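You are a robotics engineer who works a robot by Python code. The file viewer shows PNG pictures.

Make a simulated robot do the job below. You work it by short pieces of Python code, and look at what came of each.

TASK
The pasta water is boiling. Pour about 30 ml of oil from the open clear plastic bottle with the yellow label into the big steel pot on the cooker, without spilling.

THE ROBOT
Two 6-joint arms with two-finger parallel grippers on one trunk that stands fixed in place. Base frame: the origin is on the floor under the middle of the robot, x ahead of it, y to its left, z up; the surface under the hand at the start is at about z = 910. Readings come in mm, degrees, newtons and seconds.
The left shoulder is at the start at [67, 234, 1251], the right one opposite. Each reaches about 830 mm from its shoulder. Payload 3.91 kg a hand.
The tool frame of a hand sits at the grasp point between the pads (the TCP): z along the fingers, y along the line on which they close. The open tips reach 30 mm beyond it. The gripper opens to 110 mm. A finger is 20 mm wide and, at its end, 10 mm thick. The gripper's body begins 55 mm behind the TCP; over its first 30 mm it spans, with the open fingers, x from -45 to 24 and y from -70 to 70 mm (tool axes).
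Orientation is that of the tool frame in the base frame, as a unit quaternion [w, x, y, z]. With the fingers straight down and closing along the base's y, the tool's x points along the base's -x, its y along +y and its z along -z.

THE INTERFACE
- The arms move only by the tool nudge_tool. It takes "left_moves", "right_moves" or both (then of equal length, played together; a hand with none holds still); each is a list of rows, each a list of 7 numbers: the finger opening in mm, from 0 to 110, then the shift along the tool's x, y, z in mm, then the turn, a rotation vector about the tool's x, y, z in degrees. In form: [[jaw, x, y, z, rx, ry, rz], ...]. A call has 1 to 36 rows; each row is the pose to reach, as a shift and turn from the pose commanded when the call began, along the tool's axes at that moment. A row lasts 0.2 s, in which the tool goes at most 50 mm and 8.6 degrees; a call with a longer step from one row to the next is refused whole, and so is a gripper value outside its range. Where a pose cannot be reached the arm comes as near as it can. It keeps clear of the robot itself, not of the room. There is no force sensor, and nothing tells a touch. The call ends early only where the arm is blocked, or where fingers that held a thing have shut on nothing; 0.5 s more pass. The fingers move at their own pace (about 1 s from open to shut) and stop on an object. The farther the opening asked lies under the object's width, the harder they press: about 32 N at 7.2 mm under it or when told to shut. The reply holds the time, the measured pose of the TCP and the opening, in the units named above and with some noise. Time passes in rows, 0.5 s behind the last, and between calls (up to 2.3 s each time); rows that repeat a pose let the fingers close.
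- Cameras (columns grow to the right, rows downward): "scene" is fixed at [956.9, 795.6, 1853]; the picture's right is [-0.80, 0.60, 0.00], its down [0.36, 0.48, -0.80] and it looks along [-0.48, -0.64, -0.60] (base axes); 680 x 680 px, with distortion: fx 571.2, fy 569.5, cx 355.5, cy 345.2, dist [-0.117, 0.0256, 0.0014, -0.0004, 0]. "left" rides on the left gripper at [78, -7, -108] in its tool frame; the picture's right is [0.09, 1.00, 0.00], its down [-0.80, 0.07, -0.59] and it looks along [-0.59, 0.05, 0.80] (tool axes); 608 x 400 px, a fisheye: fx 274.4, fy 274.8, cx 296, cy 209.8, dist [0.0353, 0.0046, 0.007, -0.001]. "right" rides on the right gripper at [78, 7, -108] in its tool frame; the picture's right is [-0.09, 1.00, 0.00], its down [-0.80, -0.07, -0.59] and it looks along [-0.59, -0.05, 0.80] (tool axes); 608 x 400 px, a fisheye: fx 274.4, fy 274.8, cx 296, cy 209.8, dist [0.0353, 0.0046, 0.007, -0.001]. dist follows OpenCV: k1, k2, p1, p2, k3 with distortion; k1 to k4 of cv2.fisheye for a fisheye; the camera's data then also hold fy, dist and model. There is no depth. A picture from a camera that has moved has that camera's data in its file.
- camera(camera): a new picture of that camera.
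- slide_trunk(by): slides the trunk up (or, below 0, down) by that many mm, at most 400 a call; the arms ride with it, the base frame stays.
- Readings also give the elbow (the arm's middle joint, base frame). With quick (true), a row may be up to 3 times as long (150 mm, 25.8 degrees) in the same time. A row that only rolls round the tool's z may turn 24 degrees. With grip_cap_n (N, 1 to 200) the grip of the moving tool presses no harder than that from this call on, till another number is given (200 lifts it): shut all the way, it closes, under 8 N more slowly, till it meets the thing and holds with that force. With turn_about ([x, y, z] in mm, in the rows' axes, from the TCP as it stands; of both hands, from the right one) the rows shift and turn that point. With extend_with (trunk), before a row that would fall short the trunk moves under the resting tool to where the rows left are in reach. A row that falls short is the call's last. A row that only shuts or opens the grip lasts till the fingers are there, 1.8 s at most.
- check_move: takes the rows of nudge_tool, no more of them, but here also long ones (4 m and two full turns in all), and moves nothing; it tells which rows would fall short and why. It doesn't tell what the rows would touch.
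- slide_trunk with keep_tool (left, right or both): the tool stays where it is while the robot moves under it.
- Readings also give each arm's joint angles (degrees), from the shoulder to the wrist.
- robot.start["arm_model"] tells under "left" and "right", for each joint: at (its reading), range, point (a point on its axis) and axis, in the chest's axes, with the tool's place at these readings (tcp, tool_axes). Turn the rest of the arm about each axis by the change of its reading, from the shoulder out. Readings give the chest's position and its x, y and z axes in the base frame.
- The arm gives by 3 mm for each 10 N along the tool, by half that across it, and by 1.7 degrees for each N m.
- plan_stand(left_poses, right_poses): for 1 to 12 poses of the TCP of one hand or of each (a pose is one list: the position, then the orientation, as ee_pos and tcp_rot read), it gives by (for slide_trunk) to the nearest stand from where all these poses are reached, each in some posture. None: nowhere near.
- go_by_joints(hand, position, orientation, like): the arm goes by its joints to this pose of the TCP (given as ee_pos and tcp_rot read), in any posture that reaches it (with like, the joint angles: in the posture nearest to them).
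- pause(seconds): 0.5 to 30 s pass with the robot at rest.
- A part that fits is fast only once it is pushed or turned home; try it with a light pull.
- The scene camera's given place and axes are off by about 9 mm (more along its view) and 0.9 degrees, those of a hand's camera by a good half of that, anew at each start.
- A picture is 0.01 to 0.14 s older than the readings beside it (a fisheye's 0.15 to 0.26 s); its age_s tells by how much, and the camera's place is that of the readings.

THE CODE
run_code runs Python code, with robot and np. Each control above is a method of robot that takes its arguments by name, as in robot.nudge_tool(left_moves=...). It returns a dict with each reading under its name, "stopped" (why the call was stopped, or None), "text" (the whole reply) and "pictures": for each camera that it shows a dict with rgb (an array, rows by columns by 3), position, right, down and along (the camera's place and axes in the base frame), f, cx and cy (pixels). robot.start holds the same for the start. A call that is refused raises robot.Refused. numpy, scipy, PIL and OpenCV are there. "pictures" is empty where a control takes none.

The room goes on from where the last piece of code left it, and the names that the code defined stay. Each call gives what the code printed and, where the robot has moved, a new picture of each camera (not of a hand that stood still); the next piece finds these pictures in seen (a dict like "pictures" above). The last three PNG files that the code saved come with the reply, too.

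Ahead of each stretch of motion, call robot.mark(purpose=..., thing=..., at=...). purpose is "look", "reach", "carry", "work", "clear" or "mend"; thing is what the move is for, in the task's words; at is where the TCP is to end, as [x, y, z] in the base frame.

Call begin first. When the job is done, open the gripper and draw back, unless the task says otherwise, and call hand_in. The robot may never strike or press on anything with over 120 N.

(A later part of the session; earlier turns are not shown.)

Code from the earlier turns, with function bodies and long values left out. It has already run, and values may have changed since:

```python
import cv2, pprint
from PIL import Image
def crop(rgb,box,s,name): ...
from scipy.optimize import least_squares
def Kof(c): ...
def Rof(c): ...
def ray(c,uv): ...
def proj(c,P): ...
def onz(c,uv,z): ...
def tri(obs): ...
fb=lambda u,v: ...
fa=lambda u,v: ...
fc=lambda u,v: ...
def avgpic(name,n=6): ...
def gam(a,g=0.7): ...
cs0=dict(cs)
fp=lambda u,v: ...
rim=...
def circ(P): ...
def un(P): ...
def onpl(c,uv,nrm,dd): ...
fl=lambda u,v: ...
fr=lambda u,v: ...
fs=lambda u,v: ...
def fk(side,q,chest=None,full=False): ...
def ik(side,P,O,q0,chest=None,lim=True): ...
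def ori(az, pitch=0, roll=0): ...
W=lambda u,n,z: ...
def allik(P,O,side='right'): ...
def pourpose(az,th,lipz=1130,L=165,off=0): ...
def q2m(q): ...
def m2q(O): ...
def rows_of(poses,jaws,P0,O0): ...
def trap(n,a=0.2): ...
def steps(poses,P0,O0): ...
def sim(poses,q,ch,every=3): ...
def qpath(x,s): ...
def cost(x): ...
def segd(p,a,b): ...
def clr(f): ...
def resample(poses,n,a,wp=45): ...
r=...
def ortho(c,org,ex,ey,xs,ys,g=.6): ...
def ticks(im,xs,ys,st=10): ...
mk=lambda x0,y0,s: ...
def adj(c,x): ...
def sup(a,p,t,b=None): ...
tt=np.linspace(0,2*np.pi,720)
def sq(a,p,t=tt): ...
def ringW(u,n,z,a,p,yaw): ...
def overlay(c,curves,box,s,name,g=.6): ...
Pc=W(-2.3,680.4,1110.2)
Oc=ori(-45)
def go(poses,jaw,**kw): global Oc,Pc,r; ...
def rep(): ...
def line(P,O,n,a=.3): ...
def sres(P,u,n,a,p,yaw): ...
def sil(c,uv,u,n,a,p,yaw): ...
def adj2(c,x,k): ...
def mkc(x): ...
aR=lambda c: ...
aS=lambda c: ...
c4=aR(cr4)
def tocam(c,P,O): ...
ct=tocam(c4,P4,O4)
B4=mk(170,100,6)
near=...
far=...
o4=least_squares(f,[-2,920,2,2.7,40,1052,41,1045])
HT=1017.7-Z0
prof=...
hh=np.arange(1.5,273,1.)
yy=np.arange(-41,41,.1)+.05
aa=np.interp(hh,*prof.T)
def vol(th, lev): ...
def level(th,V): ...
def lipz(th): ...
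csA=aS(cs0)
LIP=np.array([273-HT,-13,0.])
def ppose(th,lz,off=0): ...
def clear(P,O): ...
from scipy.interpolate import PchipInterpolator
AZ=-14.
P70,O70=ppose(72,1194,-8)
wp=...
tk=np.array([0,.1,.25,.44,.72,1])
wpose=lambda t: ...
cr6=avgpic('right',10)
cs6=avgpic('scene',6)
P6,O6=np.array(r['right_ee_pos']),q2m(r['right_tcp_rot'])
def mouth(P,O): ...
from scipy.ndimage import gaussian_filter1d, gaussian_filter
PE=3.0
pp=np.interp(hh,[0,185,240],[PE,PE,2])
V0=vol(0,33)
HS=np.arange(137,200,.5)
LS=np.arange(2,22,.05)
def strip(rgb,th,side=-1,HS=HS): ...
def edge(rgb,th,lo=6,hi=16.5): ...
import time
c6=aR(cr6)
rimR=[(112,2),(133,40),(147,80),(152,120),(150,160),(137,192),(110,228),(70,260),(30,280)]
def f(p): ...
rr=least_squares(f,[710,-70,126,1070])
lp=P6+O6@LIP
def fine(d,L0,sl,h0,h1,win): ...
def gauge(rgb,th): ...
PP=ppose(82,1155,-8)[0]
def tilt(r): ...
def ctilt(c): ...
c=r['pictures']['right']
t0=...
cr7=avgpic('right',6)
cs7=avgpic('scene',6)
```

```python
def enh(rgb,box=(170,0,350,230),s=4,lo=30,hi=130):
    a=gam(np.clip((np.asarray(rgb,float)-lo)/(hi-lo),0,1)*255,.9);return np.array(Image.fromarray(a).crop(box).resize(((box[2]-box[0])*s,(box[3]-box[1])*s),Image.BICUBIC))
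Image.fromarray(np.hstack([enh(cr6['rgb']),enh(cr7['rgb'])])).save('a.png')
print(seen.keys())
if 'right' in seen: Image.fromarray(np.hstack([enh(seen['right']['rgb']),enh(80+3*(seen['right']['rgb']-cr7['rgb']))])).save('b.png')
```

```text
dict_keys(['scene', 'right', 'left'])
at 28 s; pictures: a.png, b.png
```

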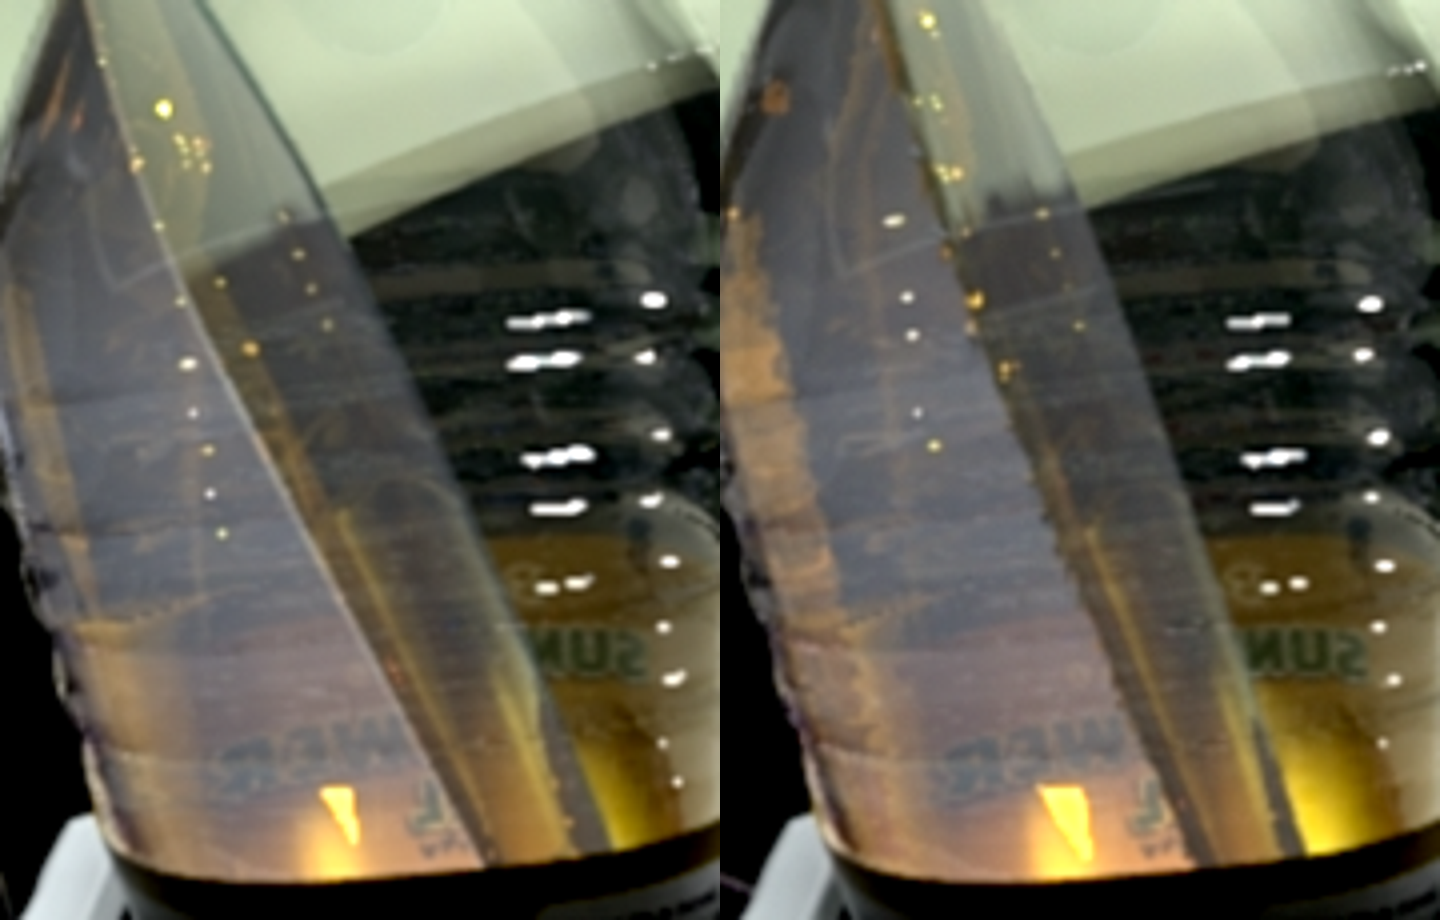

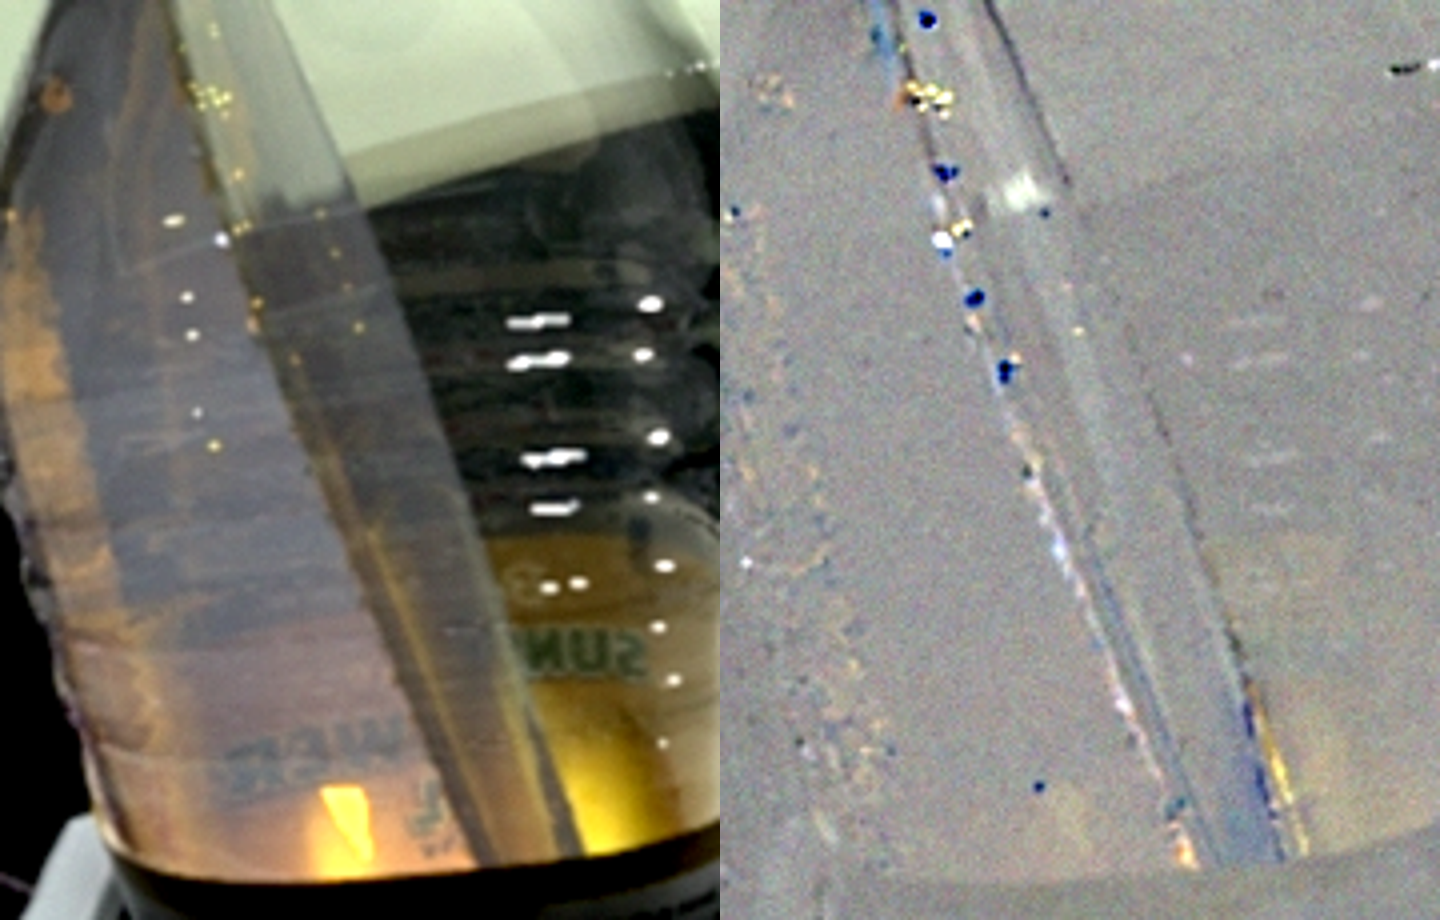

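```python
go(line(PP,ori(AZ,0,-80),4,.5),0);rep()
cr8=avgpic('right',4);cs8=avgpic('scene',4)
th=ctilt(cr8);print(tilt(r),th,gauge(cr8['rgb'],th),level(th,V0))
Image.fromarray(np.hstack([enh(cr7['rgb']),enh(cr8['rgb'])])).save('a.png')
crop(gam(cs8['rgb']),(130,290,240,440),7,'b.png')
```

```text
t 29.1 stop None tcp un [ 305.97  639.15 1146.4 ] err [-0.97 -1.21  1.39] [-0.23  0.13 -0.21] jaw 77.1 q [21.0, -2.0, 0.0, 102.9, 146.2, 37.3, -53.2] el [   8.84  313.32 1005.3 ] chest [6.7, 0.5, 1324.5]
80.20741565441757 80.16445510081684 [11.08  0.21  0.07 11.29 -0.03  0.03  1.19] 11.876694437796194
at 30 s; pictures: scene, a.png, b.png
```

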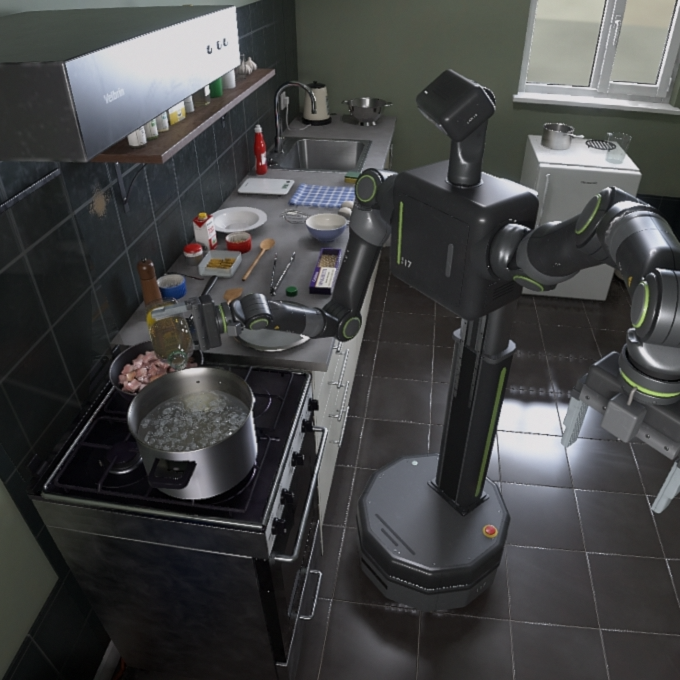

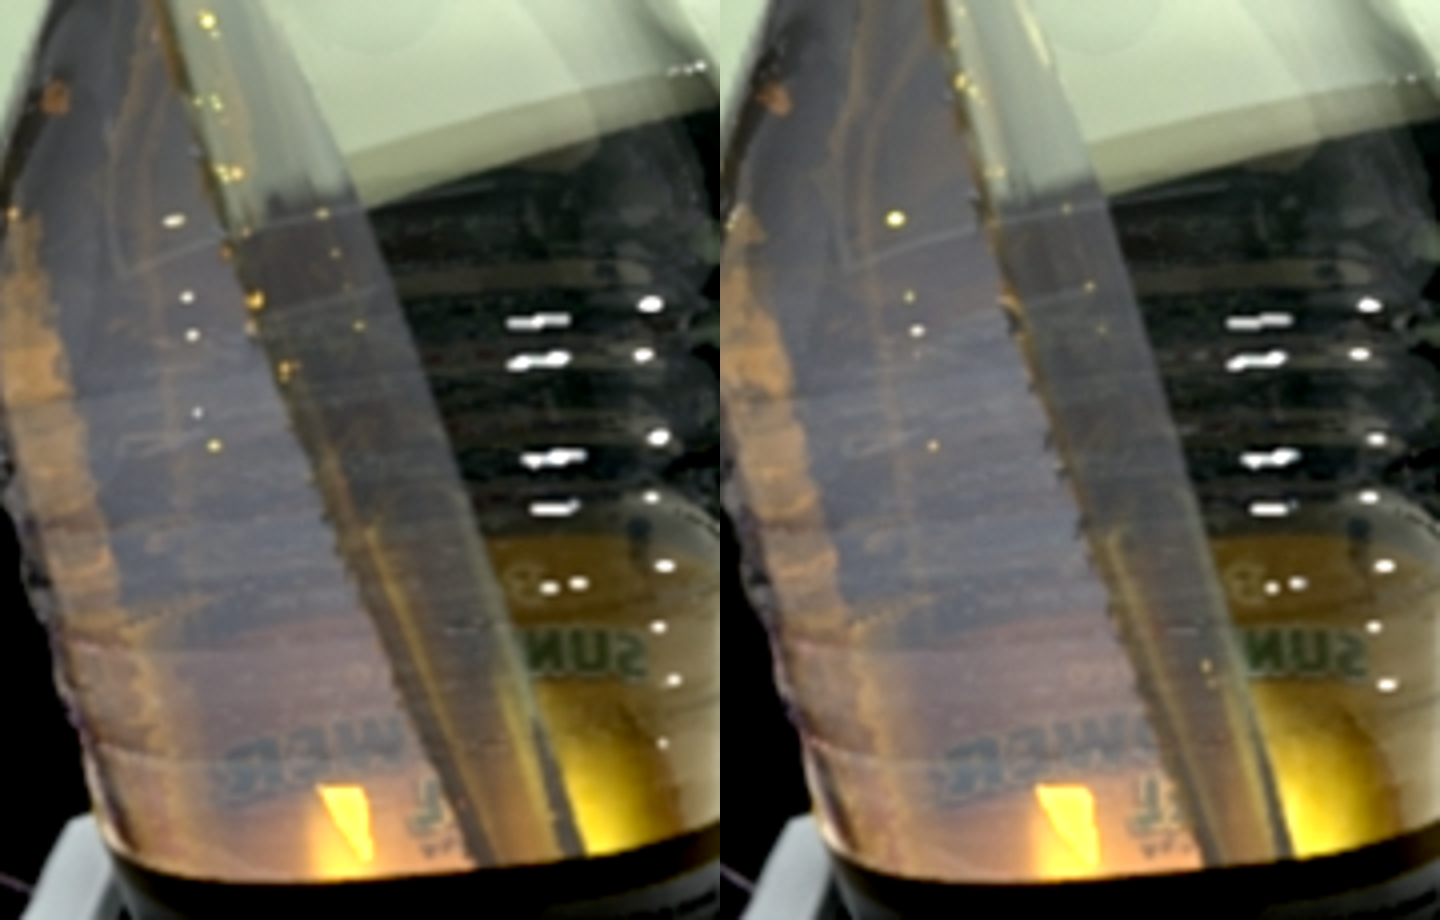

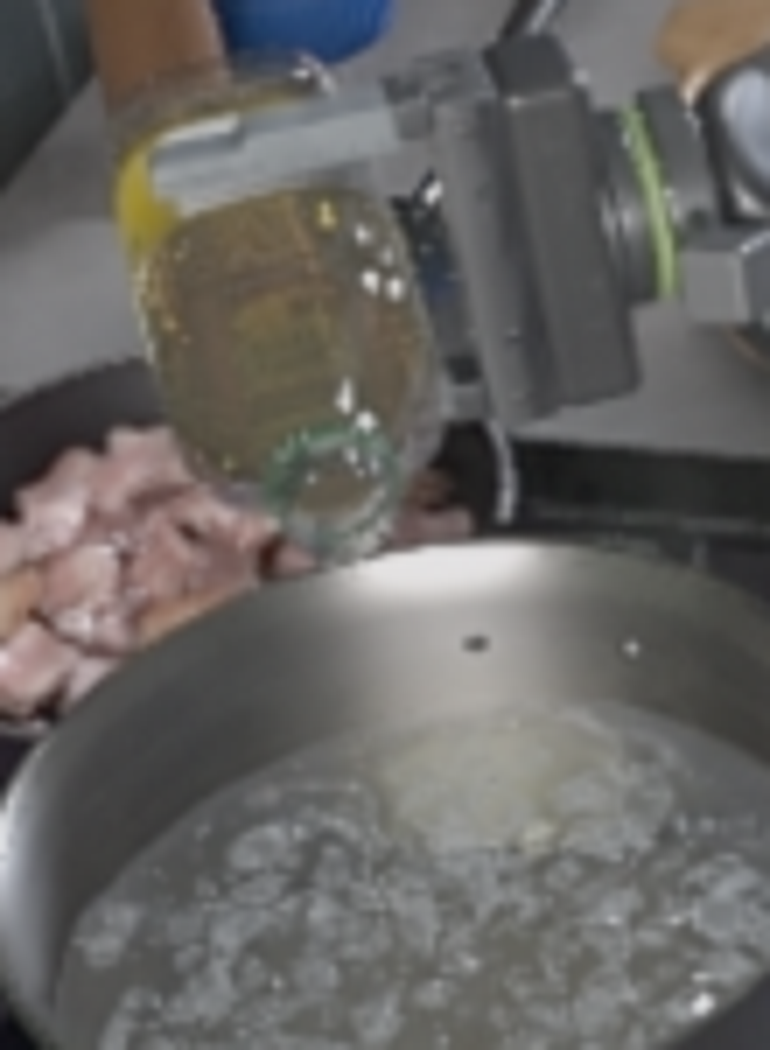

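```python
def gauge2(rgb,th,lo=6,hi=13):
    D=[]
    for side in(-1,1):
        s=strip(rgb,th,side);g=np.log(s[...,2]*.5+s[...,1]*.3+s[...,0]*.2+5);D.append(-gaussian_filter(g,(2,4),order=(0,1)))
    m=(HS>=140)&(HS<=176);pn=D[0][m].mean(0);pf=D[1][m].mean(0)
    pf2=np.where((LS>lo)&(LS<hi),pf,-1);Lf=LS[pf2.argmax()]
    Ln=LS[np.where(np.abs(LS-Lf+.15)<.8,pn,-1).argmax()]
    return np.array([*fine(D[0],Ln,.003,138,196,.6),*fine(D[1],Lf,.003,140,176,.8),pf2.max()*100])
def Lcen(g): return (g[0]+g[3])/2-44*np.radians((g[1]+g[4])/2)
offs=[]
for c in (cr7,cr8):
    th=ctilt(c);g=gauge2(c['rgb'],th);offs.append(Lcen(g)-level(th,V0));print(th,g,offs[-1])
OFF=np.mean(offs)
def poured(c):
    th=ctilt(c);g=gauge2(c['rgb'],th);L=Lcen(g)
    return (V0-vol(th,L-OFF) if np.isfinite(L) else np.nan),th,g
lp=np.array(r['right_ee_pos'])+ori(AZ,0,-83)@LIP
suv=proj(csA,np.array([lp+[0,0,-d] for d in np.arange(16,46,2.)]));print(lp,suv[[0,-1]])
def sprof(rgb):
    X=(suv[:,:1]+np.arange(-9,9.1,.5)).astype(np.float32);Y=(suv[:,1:]+0*X).astype(np.float32)
    return cv2.remap(np.asarray(rgb,np.float32),X,Y,cv2.INTER_LINEAR).mean(0)
sb=sprof(cs8['rgb'])
def stream(rgb):
    d=sprof(rgb)-sb;xx=np.arange(len(d));d=d-np.stack([np.polyval(np.polyfit(xx,d[:,k],1),xx) for k in range(3)],1);return np.abs(d).max()
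print([round(float(stream(c['rgb'])),1) for c in (cs7,cs6,seen['scene'],robot.camera(camera='scene')['pictures']['scene'])])
print(poured(robot.camera(camera='right')['pictures']['right']))
```

```text
77.4780488433955 [11.58  0.35  0.07 11.79  0.35  0.02  1.41] -0.744164593310412
80.16445510081684 [11.07  0.19  0.08 11.29 -0.03  0.03  1.41] -0.7563810259019625
[ 708.13  -75.83 1153.52] [[182.26 379.12]
 [184.82 389.94]]
[0.9, 1.3, 0.8, 0.8]
(np.float64(-1.0557255173982867), np.float64(80.16416924194975), array([11.03,  0.15,  0.09, 11.36, -0.14,  0.03,  1.45]))
at 30 s; pictures: none, as the robot has not moved
```

```python
robot.mark(purpose='work',thing='pour about 30 ml of oil into the big steel pot',at=PP.round().tolist())
log=[];ang=80.;da=1.0;hold=0;why='max cycles'
try:
    for it in range(22):
        if da>0: ang+=da;go(line(PP,ori(AZ,0,-ang),2 if da>.6 else 1,.5),0)
        else: r=robot.pause(seconds=.5)
        t=r['time']
        sc_=robot.camera(camera='scene')['pictures']['scene'];rc_=robot.camera(camera='right')['pictures']['right']
        V,th,g=poured(rc_);st=stream(sc_['rgb']);log.append(dict(t=t,V=V,th=th,g=g,st=st,sc=sc_,rc=rc_,ang=ang))
        T=t-log[-2]['t'] if it else 2.
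        rate=max(0,(V-log[-2]['V'])/T) if it else 0
        if it>1 and da<.3: rate=.5*rate+.5*max(0,(V-log[-3]['V'])/(t-log[-3]['t']))
        print(it,'t',t,'cmd %.2f th %.2f V %.1f rate %.1f stream %.1f'%(ang,th,V,rate,st),g)
        if r['stopped'] or not np.isfinite(V) or V<-8: why='gauge lost';break
        lead=.55+max(0,T-.7)/3
        if V>=29: why='reached';break
        if V>6 and rate>.3:
            trem=(30-V)/rate-lead
            if trem<T: hold=int(np.clip(round(trem/.2),0,12));why='timed';break
        seenn=sum(l['st']>3 for l in log)
        if V>12 and seenn==0: why='no stream seen';break
        if seenn>=4 and V<4: why='stream but no drop';break
        if ang>=85: why='max angle';break
        da=float(np.clip((30-max(V,0)-rate*T)/47,0,.5)) if rate<2.5 else 0
        if rate<1.2: da=max(da,.2)
        if da<.1: da=0
finally:
    go([(Pc,Oc)]*hold+[(PP,ori(AZ,0,-(80+(ang-80)*k))) for k in (.55,.15,0)],0);rep()
print(why,hold)
cr9=avgpic('right',3);print(poured(cr9))
tiles=[np.array(Image.fromarray(gam(l['sc']['rgb'])).crop((160,345,210,440)).resize((250,475),Image.BICUBIC)) for l in log[-14:]]
while len(tiles)%7: tiles.append(0*tiles[0])
Image.fromarray(np.vstack([np.hstack(tiles[i:i+7]) for i in range(0,len(tiles),7)])).save('a.png')
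```

```text
0 t 30.2 cmd 81.00 th 81.09 V -5.1 rate 0.0 stream 0.7 [10.93 -0.85  0.13 10.93 -0.16  0.06  1.39]
1 t 31.3 cmd 81.50 th 81.52 V -2.7 rate 2.2 stream 1.0 [10.59 -0.44  0.09 11.1  -0.26  0.09  1.3 ]
2 t 32.8 cmd 82.00 th 82.18 V -2.9 rate 0.0 stream 1.1 [10.6  -0.19  0.08 11.19 -0.15  0.04  1.36]
3 t 33.8 cmd 82.50 th 82.60 V -2.1 rate 0.8 stream 0.9 [10.55 -0.24  0.1  11.04 -0.05  0.09  1.35]
4 t 35.0 cmd 83.00 th 82.96 V -0.0 rate 1.7 stream 5.1 [10.8   0.13  0.1  11.01  0.32  0.06  1.43]
5 t 36.8 cmd 83.50 th 83.57 V -2.1 rate 0.0 stream 7.7 [10.65 -0.25  0.1  10.71  0.09  0.06  1.46]
6 t 38.4 cmd 84.00 th 84.11 V 8.9 rate 6.8 stream 6.9 [ 9.39 -0.23  0.11 10.27 -0.27  0.07  1.43]
7 t 40.1 cmd 84.00 th 84.11 V 16.0 rate 4.8 stream 7.4 [ 9.16 -0.61  0.12  9.85  0.29  0.07  1.42]
8 t 41.8 cmd 84.00 th 84.11 V 29.5 rate 7.0 stream 5.0 [ 8.47 -0.07  0.09  9.41  0.23  0.03  1.44]
t 44.1 stop None tcp un [ 304.27  638.73 1146.3 ] err [-2.47 -2.11  1.29] [-0.21  0.    0.03] jaw 77.1 q [21.1, -2.2, 0.0, 103.0, 146.1, 37.4, -53.0] el [  10.32  309.01 1002.7 ] chest [6.7, 0.4, 1324.5]
reached 0
(np.float64(32.06399938428524), np.float64(80.05131145304574), array([9.33, 0.12, 0.04, 9.44, 0.29, 0.06, 1.13]))
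at 45 s; pictures: scene, a.png
```

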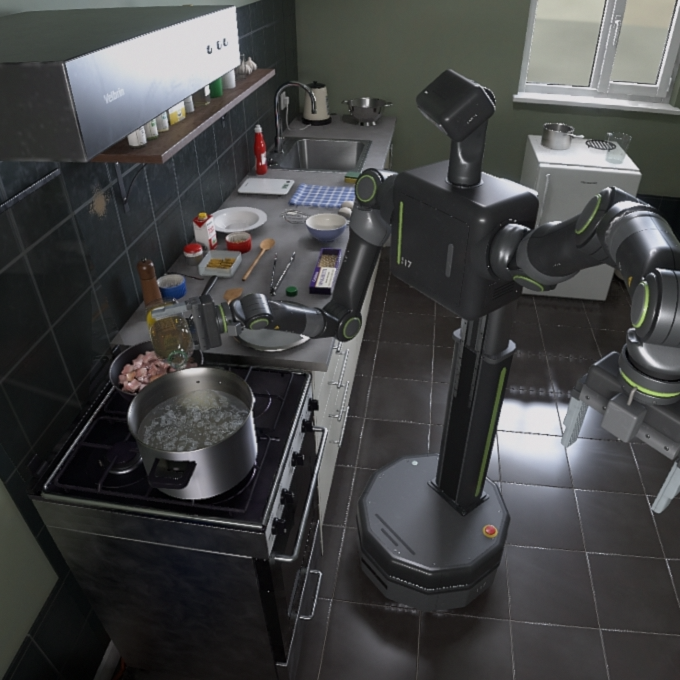

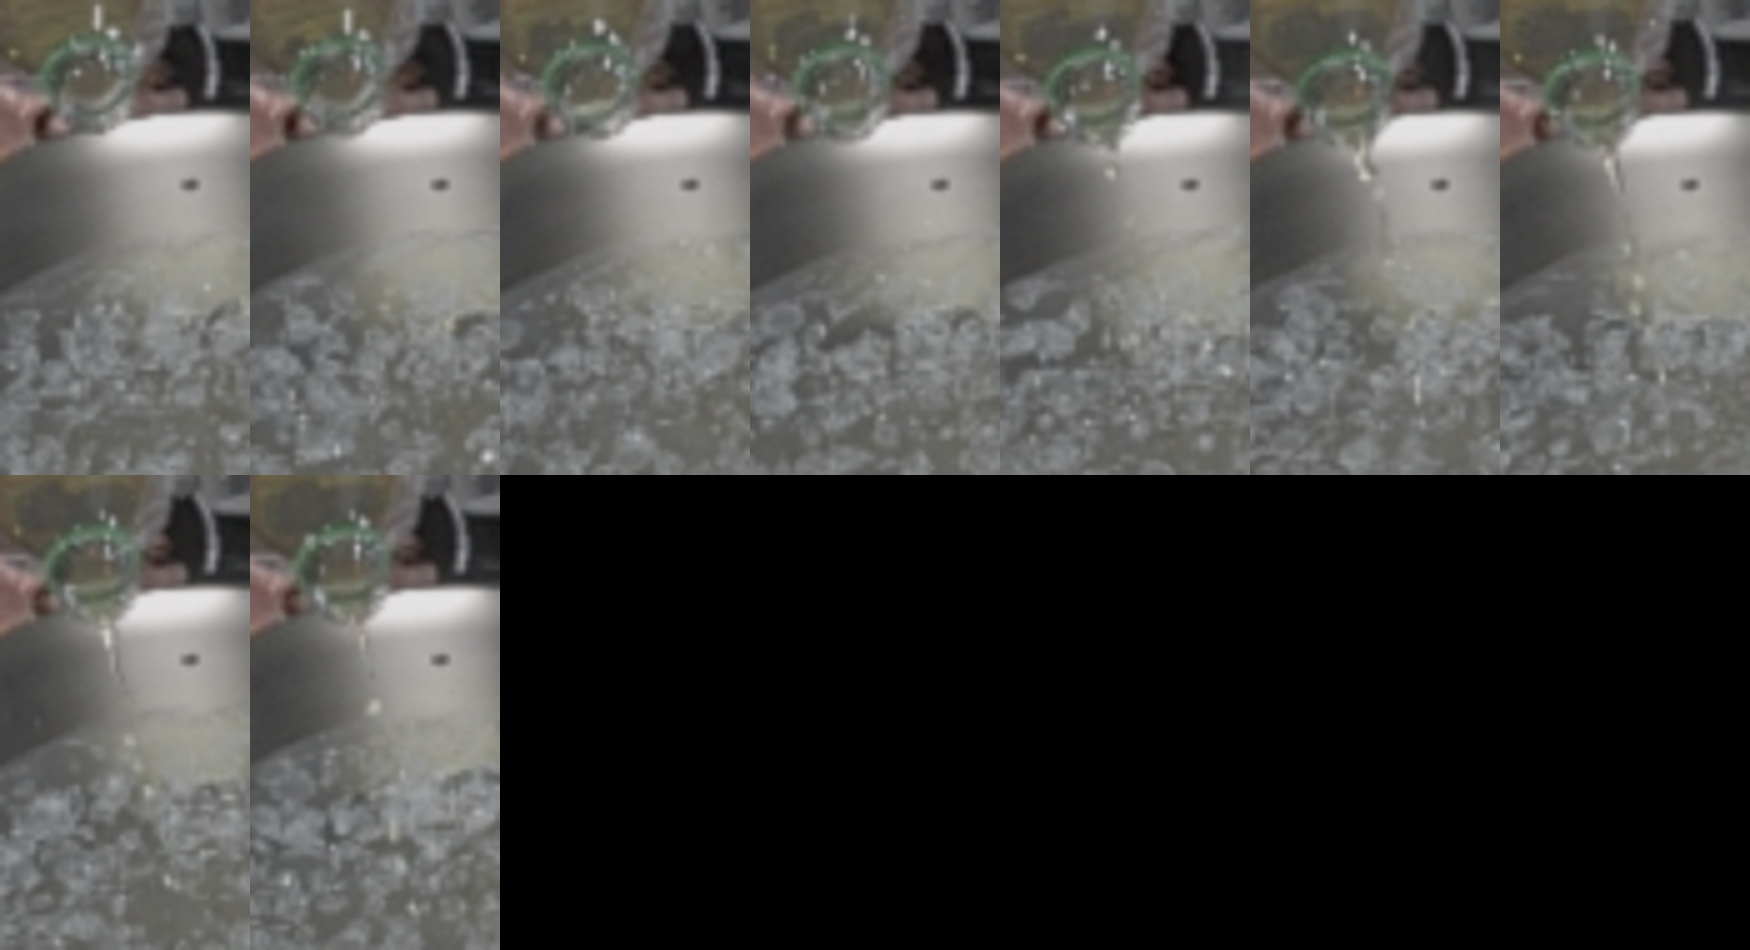

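```python
robot.mark(purpose='work',thing='end the pour of oil over the big steel pot',at=P70.round().tolist())
go(line(P70,O70,6,.5),0);rep()
cr10=avgpic('right',4);cs10=avgpic('scene',4)
g0=gauge(cr6['rgb'],ctilt(cr6));g1=gauge(cr10['rgb'],ctilt(cr10));print(g0,g1)
print('raw',vol(72,13.09)-vol(72,13.09+(g1[0]+g1[3]-g0[0]-g0[3])/2),'slope corr',vol(72,13.09)-vol(72,13.09+Lcen(g1)-Lcen(g0)))
crop(gam(cs10['rgb']),(90,280,330,500),4.5,'b.png')
```

```text
t 46.3 stop None tcp un [ 309.01  637.39 1156.9 ] err [-1.09 -1.92  1.31] [-0.18  0.18  0.12] jaw 77.1 q [22.2, -2.6, 0.0, 103.6, 146.6, 39.0, -46.3] el [  15.56  313.67 1010.8 ] chest [6.7, 0.5, 1324.5]
[15.03  0.95  0.02 14.61  1.18  0.08  2.3 ] [12.51  0.41  0.02 12.2   1.04  0.04  2.33]
raw 34.27290096820093 slope corr 30.58965606615334
at 47 s; pictures: scene, right, b.png
```

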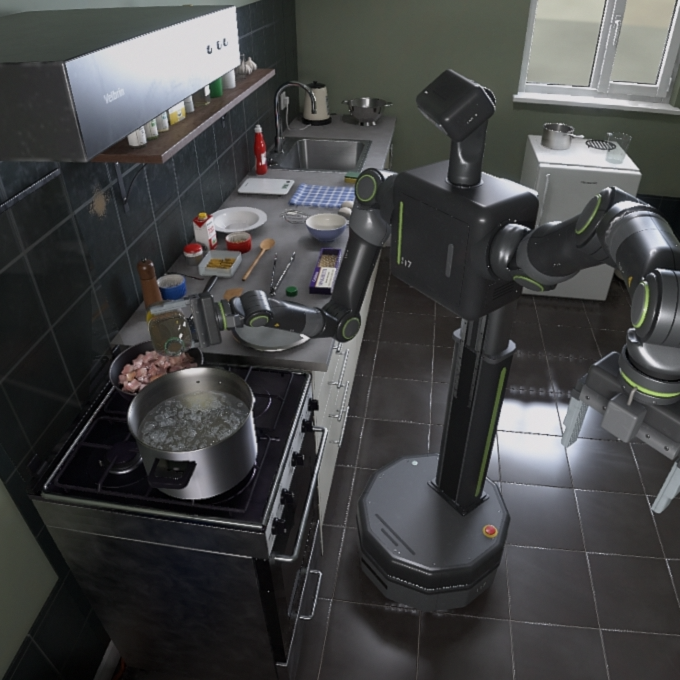

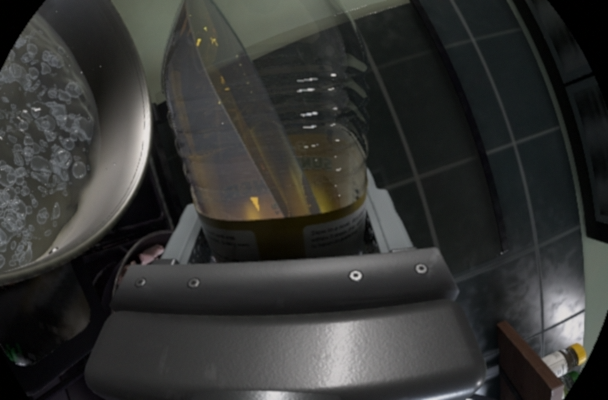

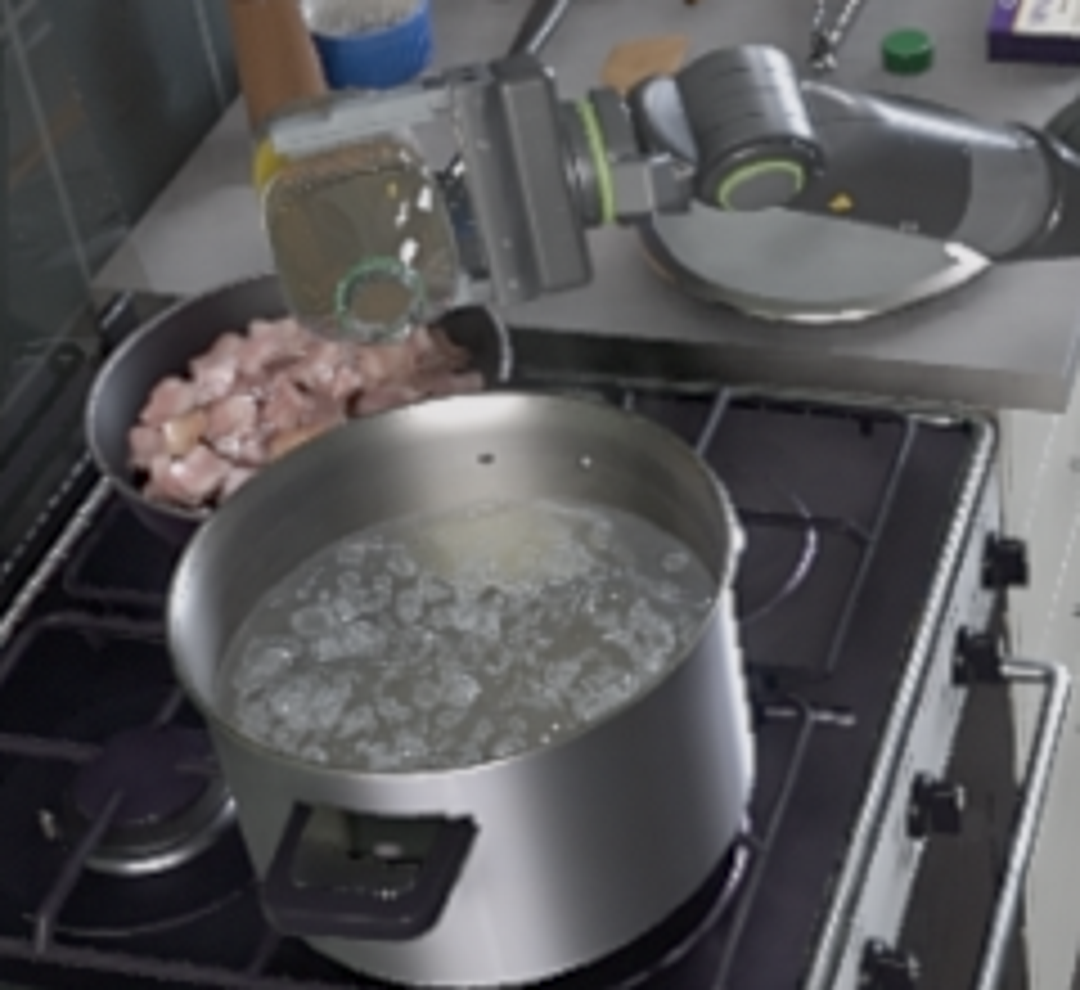

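```python
Pd=W(2,915,1015.8)
robot.mark(purpose='carry',thing='oil bottle with the yellow label',at=Pd.round().tolist())
wp2=wp.copy();wp2[0,:3]=un(Pd);wp2[1,:3]=[3,907,1050];spl=PchipInterpolator(tk,wp2)
back=wpose(1-np.clip(trap(36,.25),0,1));print(steps(back,Pc,Oc),np.min([clear(*p) for p in back],0))
go(back,0);rep()
cr11=avgpic('right',6)
a=np.clip((cr11['rgb']-15)/110,0,1)*255
crop(gam(a,.8),(170,100,390,270),6,'b.png')
```

```text
(np.float64(23.747637317951405), np.float64(5.4964430082734745)) [22.31 19.9  36.67  5.21]
t 54.0 stop None tcp un [  -0.99  916.41 1017.9 ] err [-1.12 -3.11  2.1 ] [ 0.35  0.29 -0.06] jaw 77.0 q [23.2, 35.9, 0.0, 53.0, 108.6, 28.9, 107.6] el [-140.29  470.93 1075.8 ] chest [5.9, -0.4, 1325.5]
at 54 s; pictures: scene, right, b.png
```

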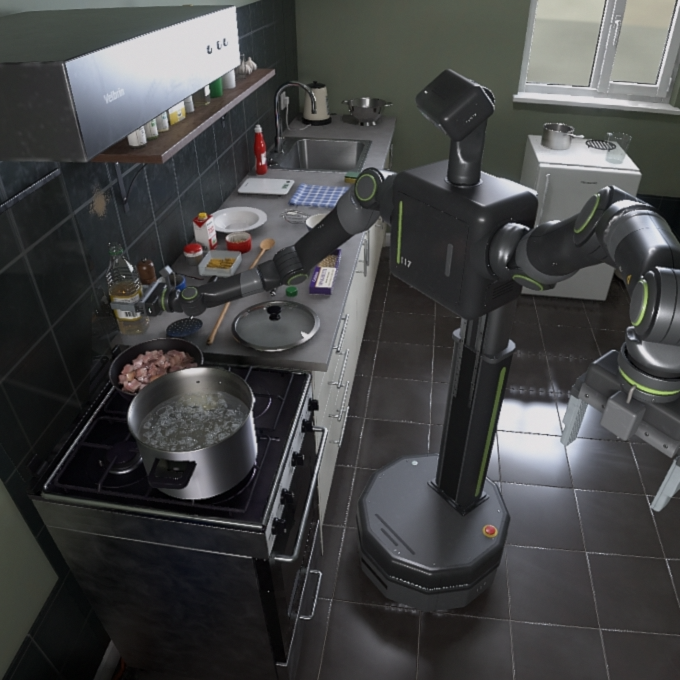

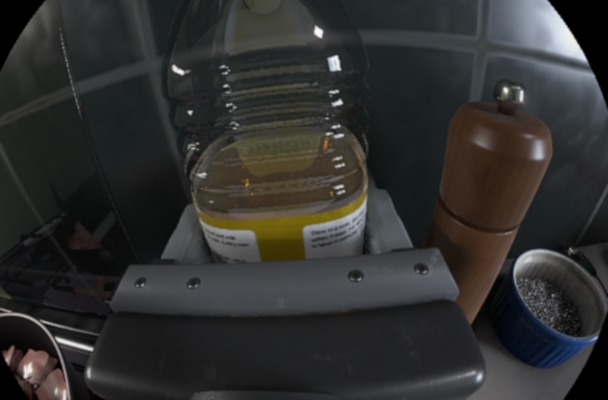

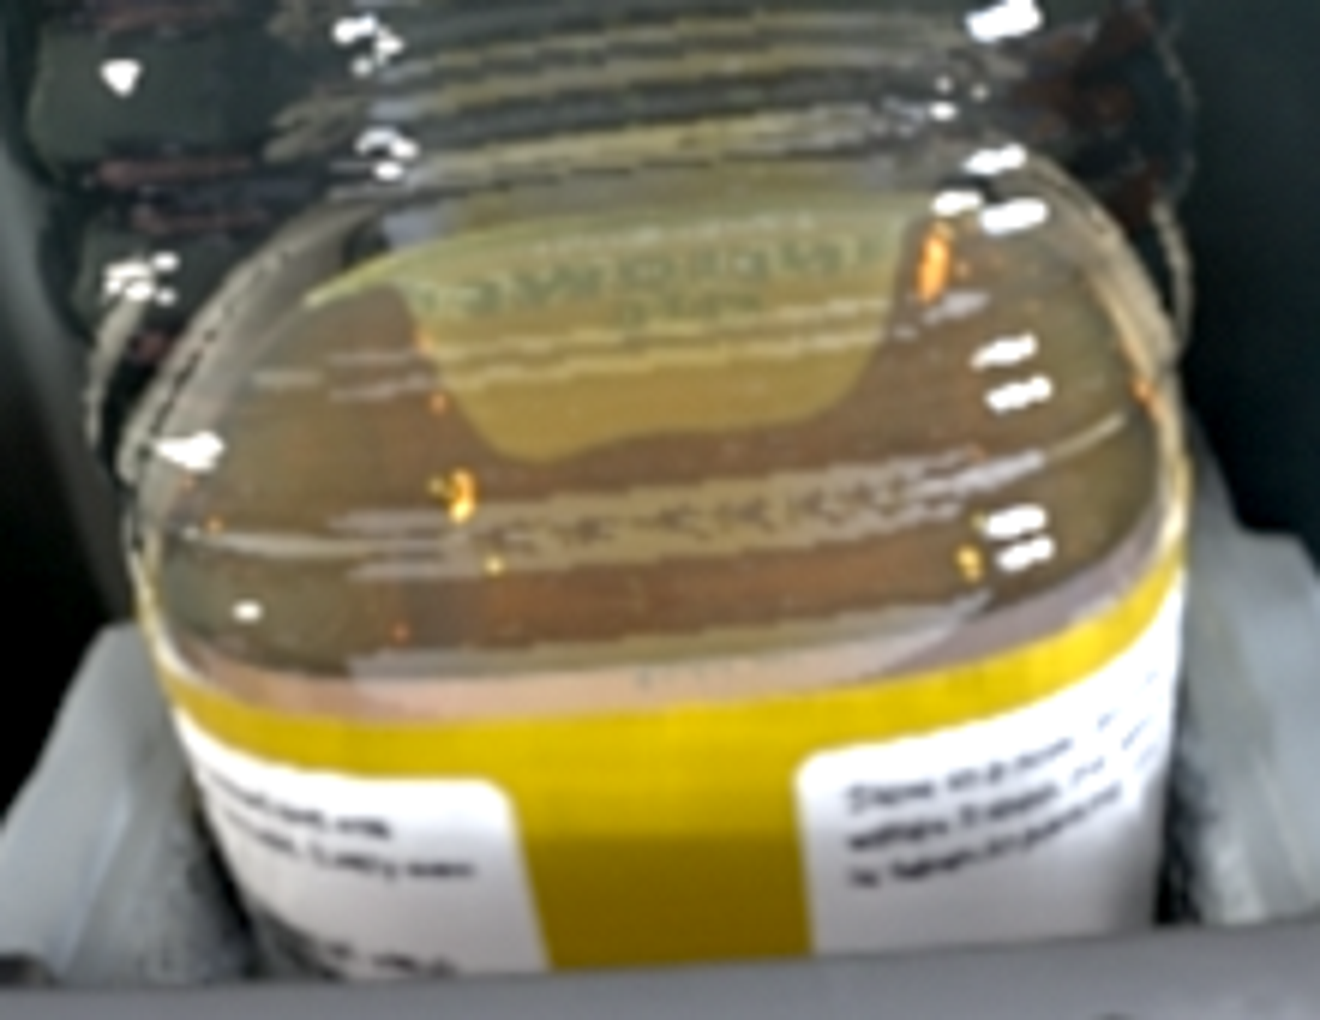

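```python
near2=[B4(*p) for p in [(240,663),(330,681),(450,682),(600,670),(750,655),(880,637),(980,612),(1080,568)]]
far2=[B4(*p) for p in [(900,194),(780,199),(640,208),(500,228),(380,263),(310,297)]]
u_,n_,yaw_,p_,al_=o4.x[:5]
def lv(pts): return least_squares(lambda z:sres(onz(c4,pts,z[0]),u_,n_,al_,p_,yaw_),[1048]).x[0]
dn=lv(near[2:10])-lv(near2);df=lv(far[3:9])-lv(far2);print('drop',dn,df,'ml',vol(0,33)-vol(0,33-(dn+df)/2))
Pe=W(0,720,1105)
robot.mark(purpose='clear',thing='oil bottle with the yellow label',at=Pe.round().tolist())
go([(Pc,Oc)],100);rep()
if r['right_opening']>96:
    p0=un(Pc)
    ps=[(W(p0[0]+(0-p0[0])*min(1,3*s),p0[1]+(720-p0[1])*s,p0[2]+(1105-p0[2])*s**1.3),ori(-43.5)) for s in trap(11,.35)]
    go(ps,100);rep()
csE=avgpic('scene',6)
Image.fromarray(np.hstack([np.array(Image.fromarray(gam(c['rgb'])).crop((30,200,350,540)).resize((896,952),Image.BICUBIC)) for c in (cs0,csE)])).save('a.png')
```

```text
drop 5.862004915665011 4.18761912848845 ml 27.898734151285908
t 55.6 stop None tcp un [   0.21  915.49 1016.4 ] err [-0.92 -1.61  0.6 ] [ 0.27  0.17 -0.2 ] jaw 99.8 q [23.1, 35.7, 0.0, 53.2, 108.9, 29.1, 107.1] el [-135.98  467.61 1077.4 ] chest [5.7, -0.0, 1325.4]
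t 58.8 stop None tcp un [  -2.12  719.69 1104.5 ] err [-1.72 -1.28 -0.5 ] [ 0.17  0.06 -0.15] jaw 99.8 q [-1.8, 34.5, 0.0, 113.3, 137.3, 58.0, 69.5] el [-245.15  370.03 1034.6 ] chest [4.5, 0.8, 1323.4]
at 59 s; pictures: scene, right, a.png
```

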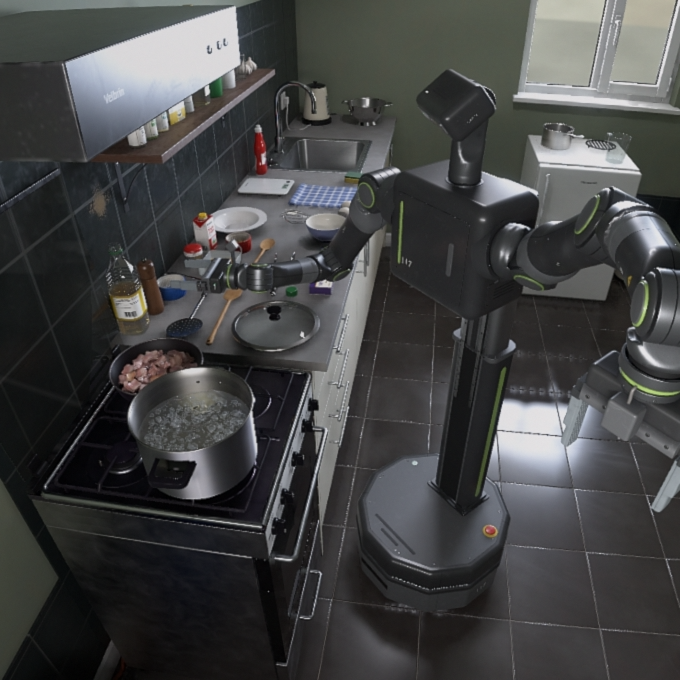

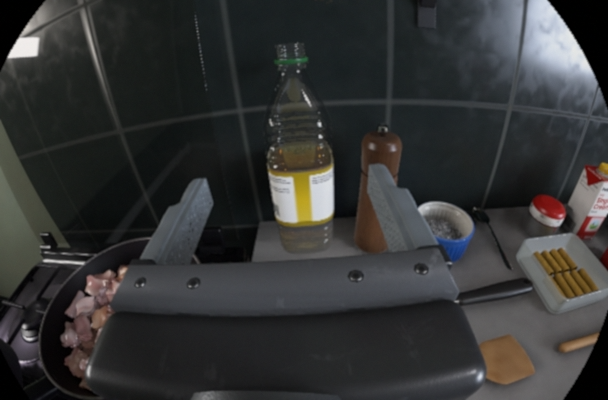

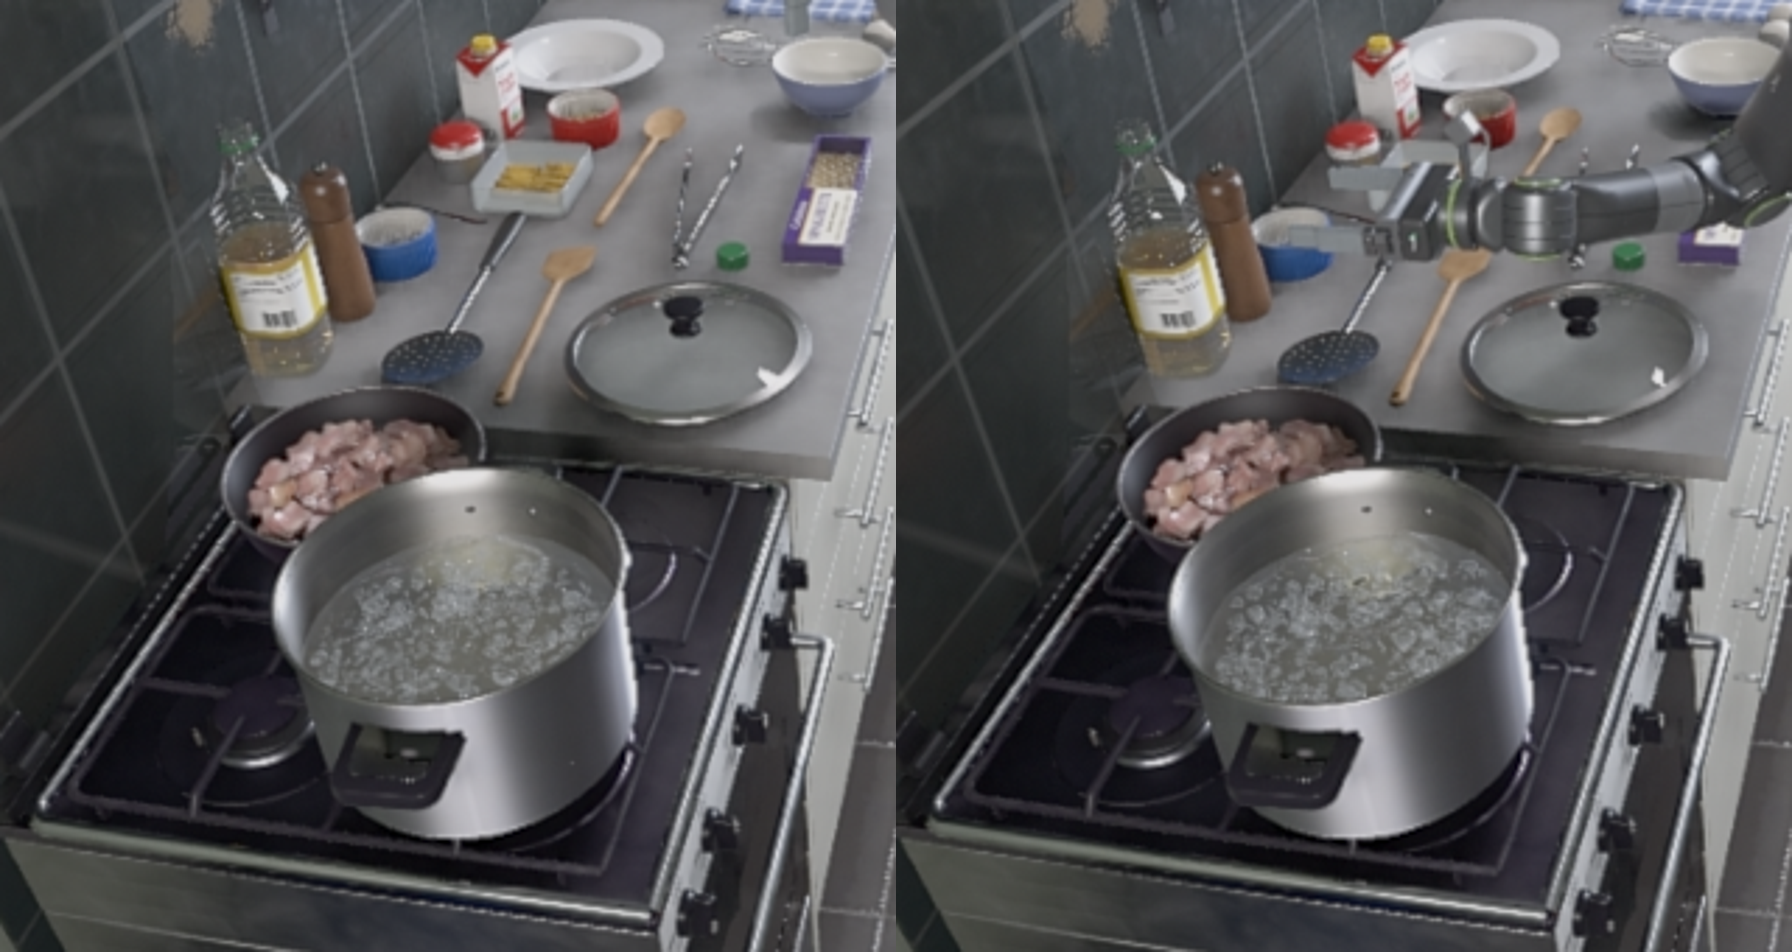

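Request:
hand_in()

```text
Handed in.
```

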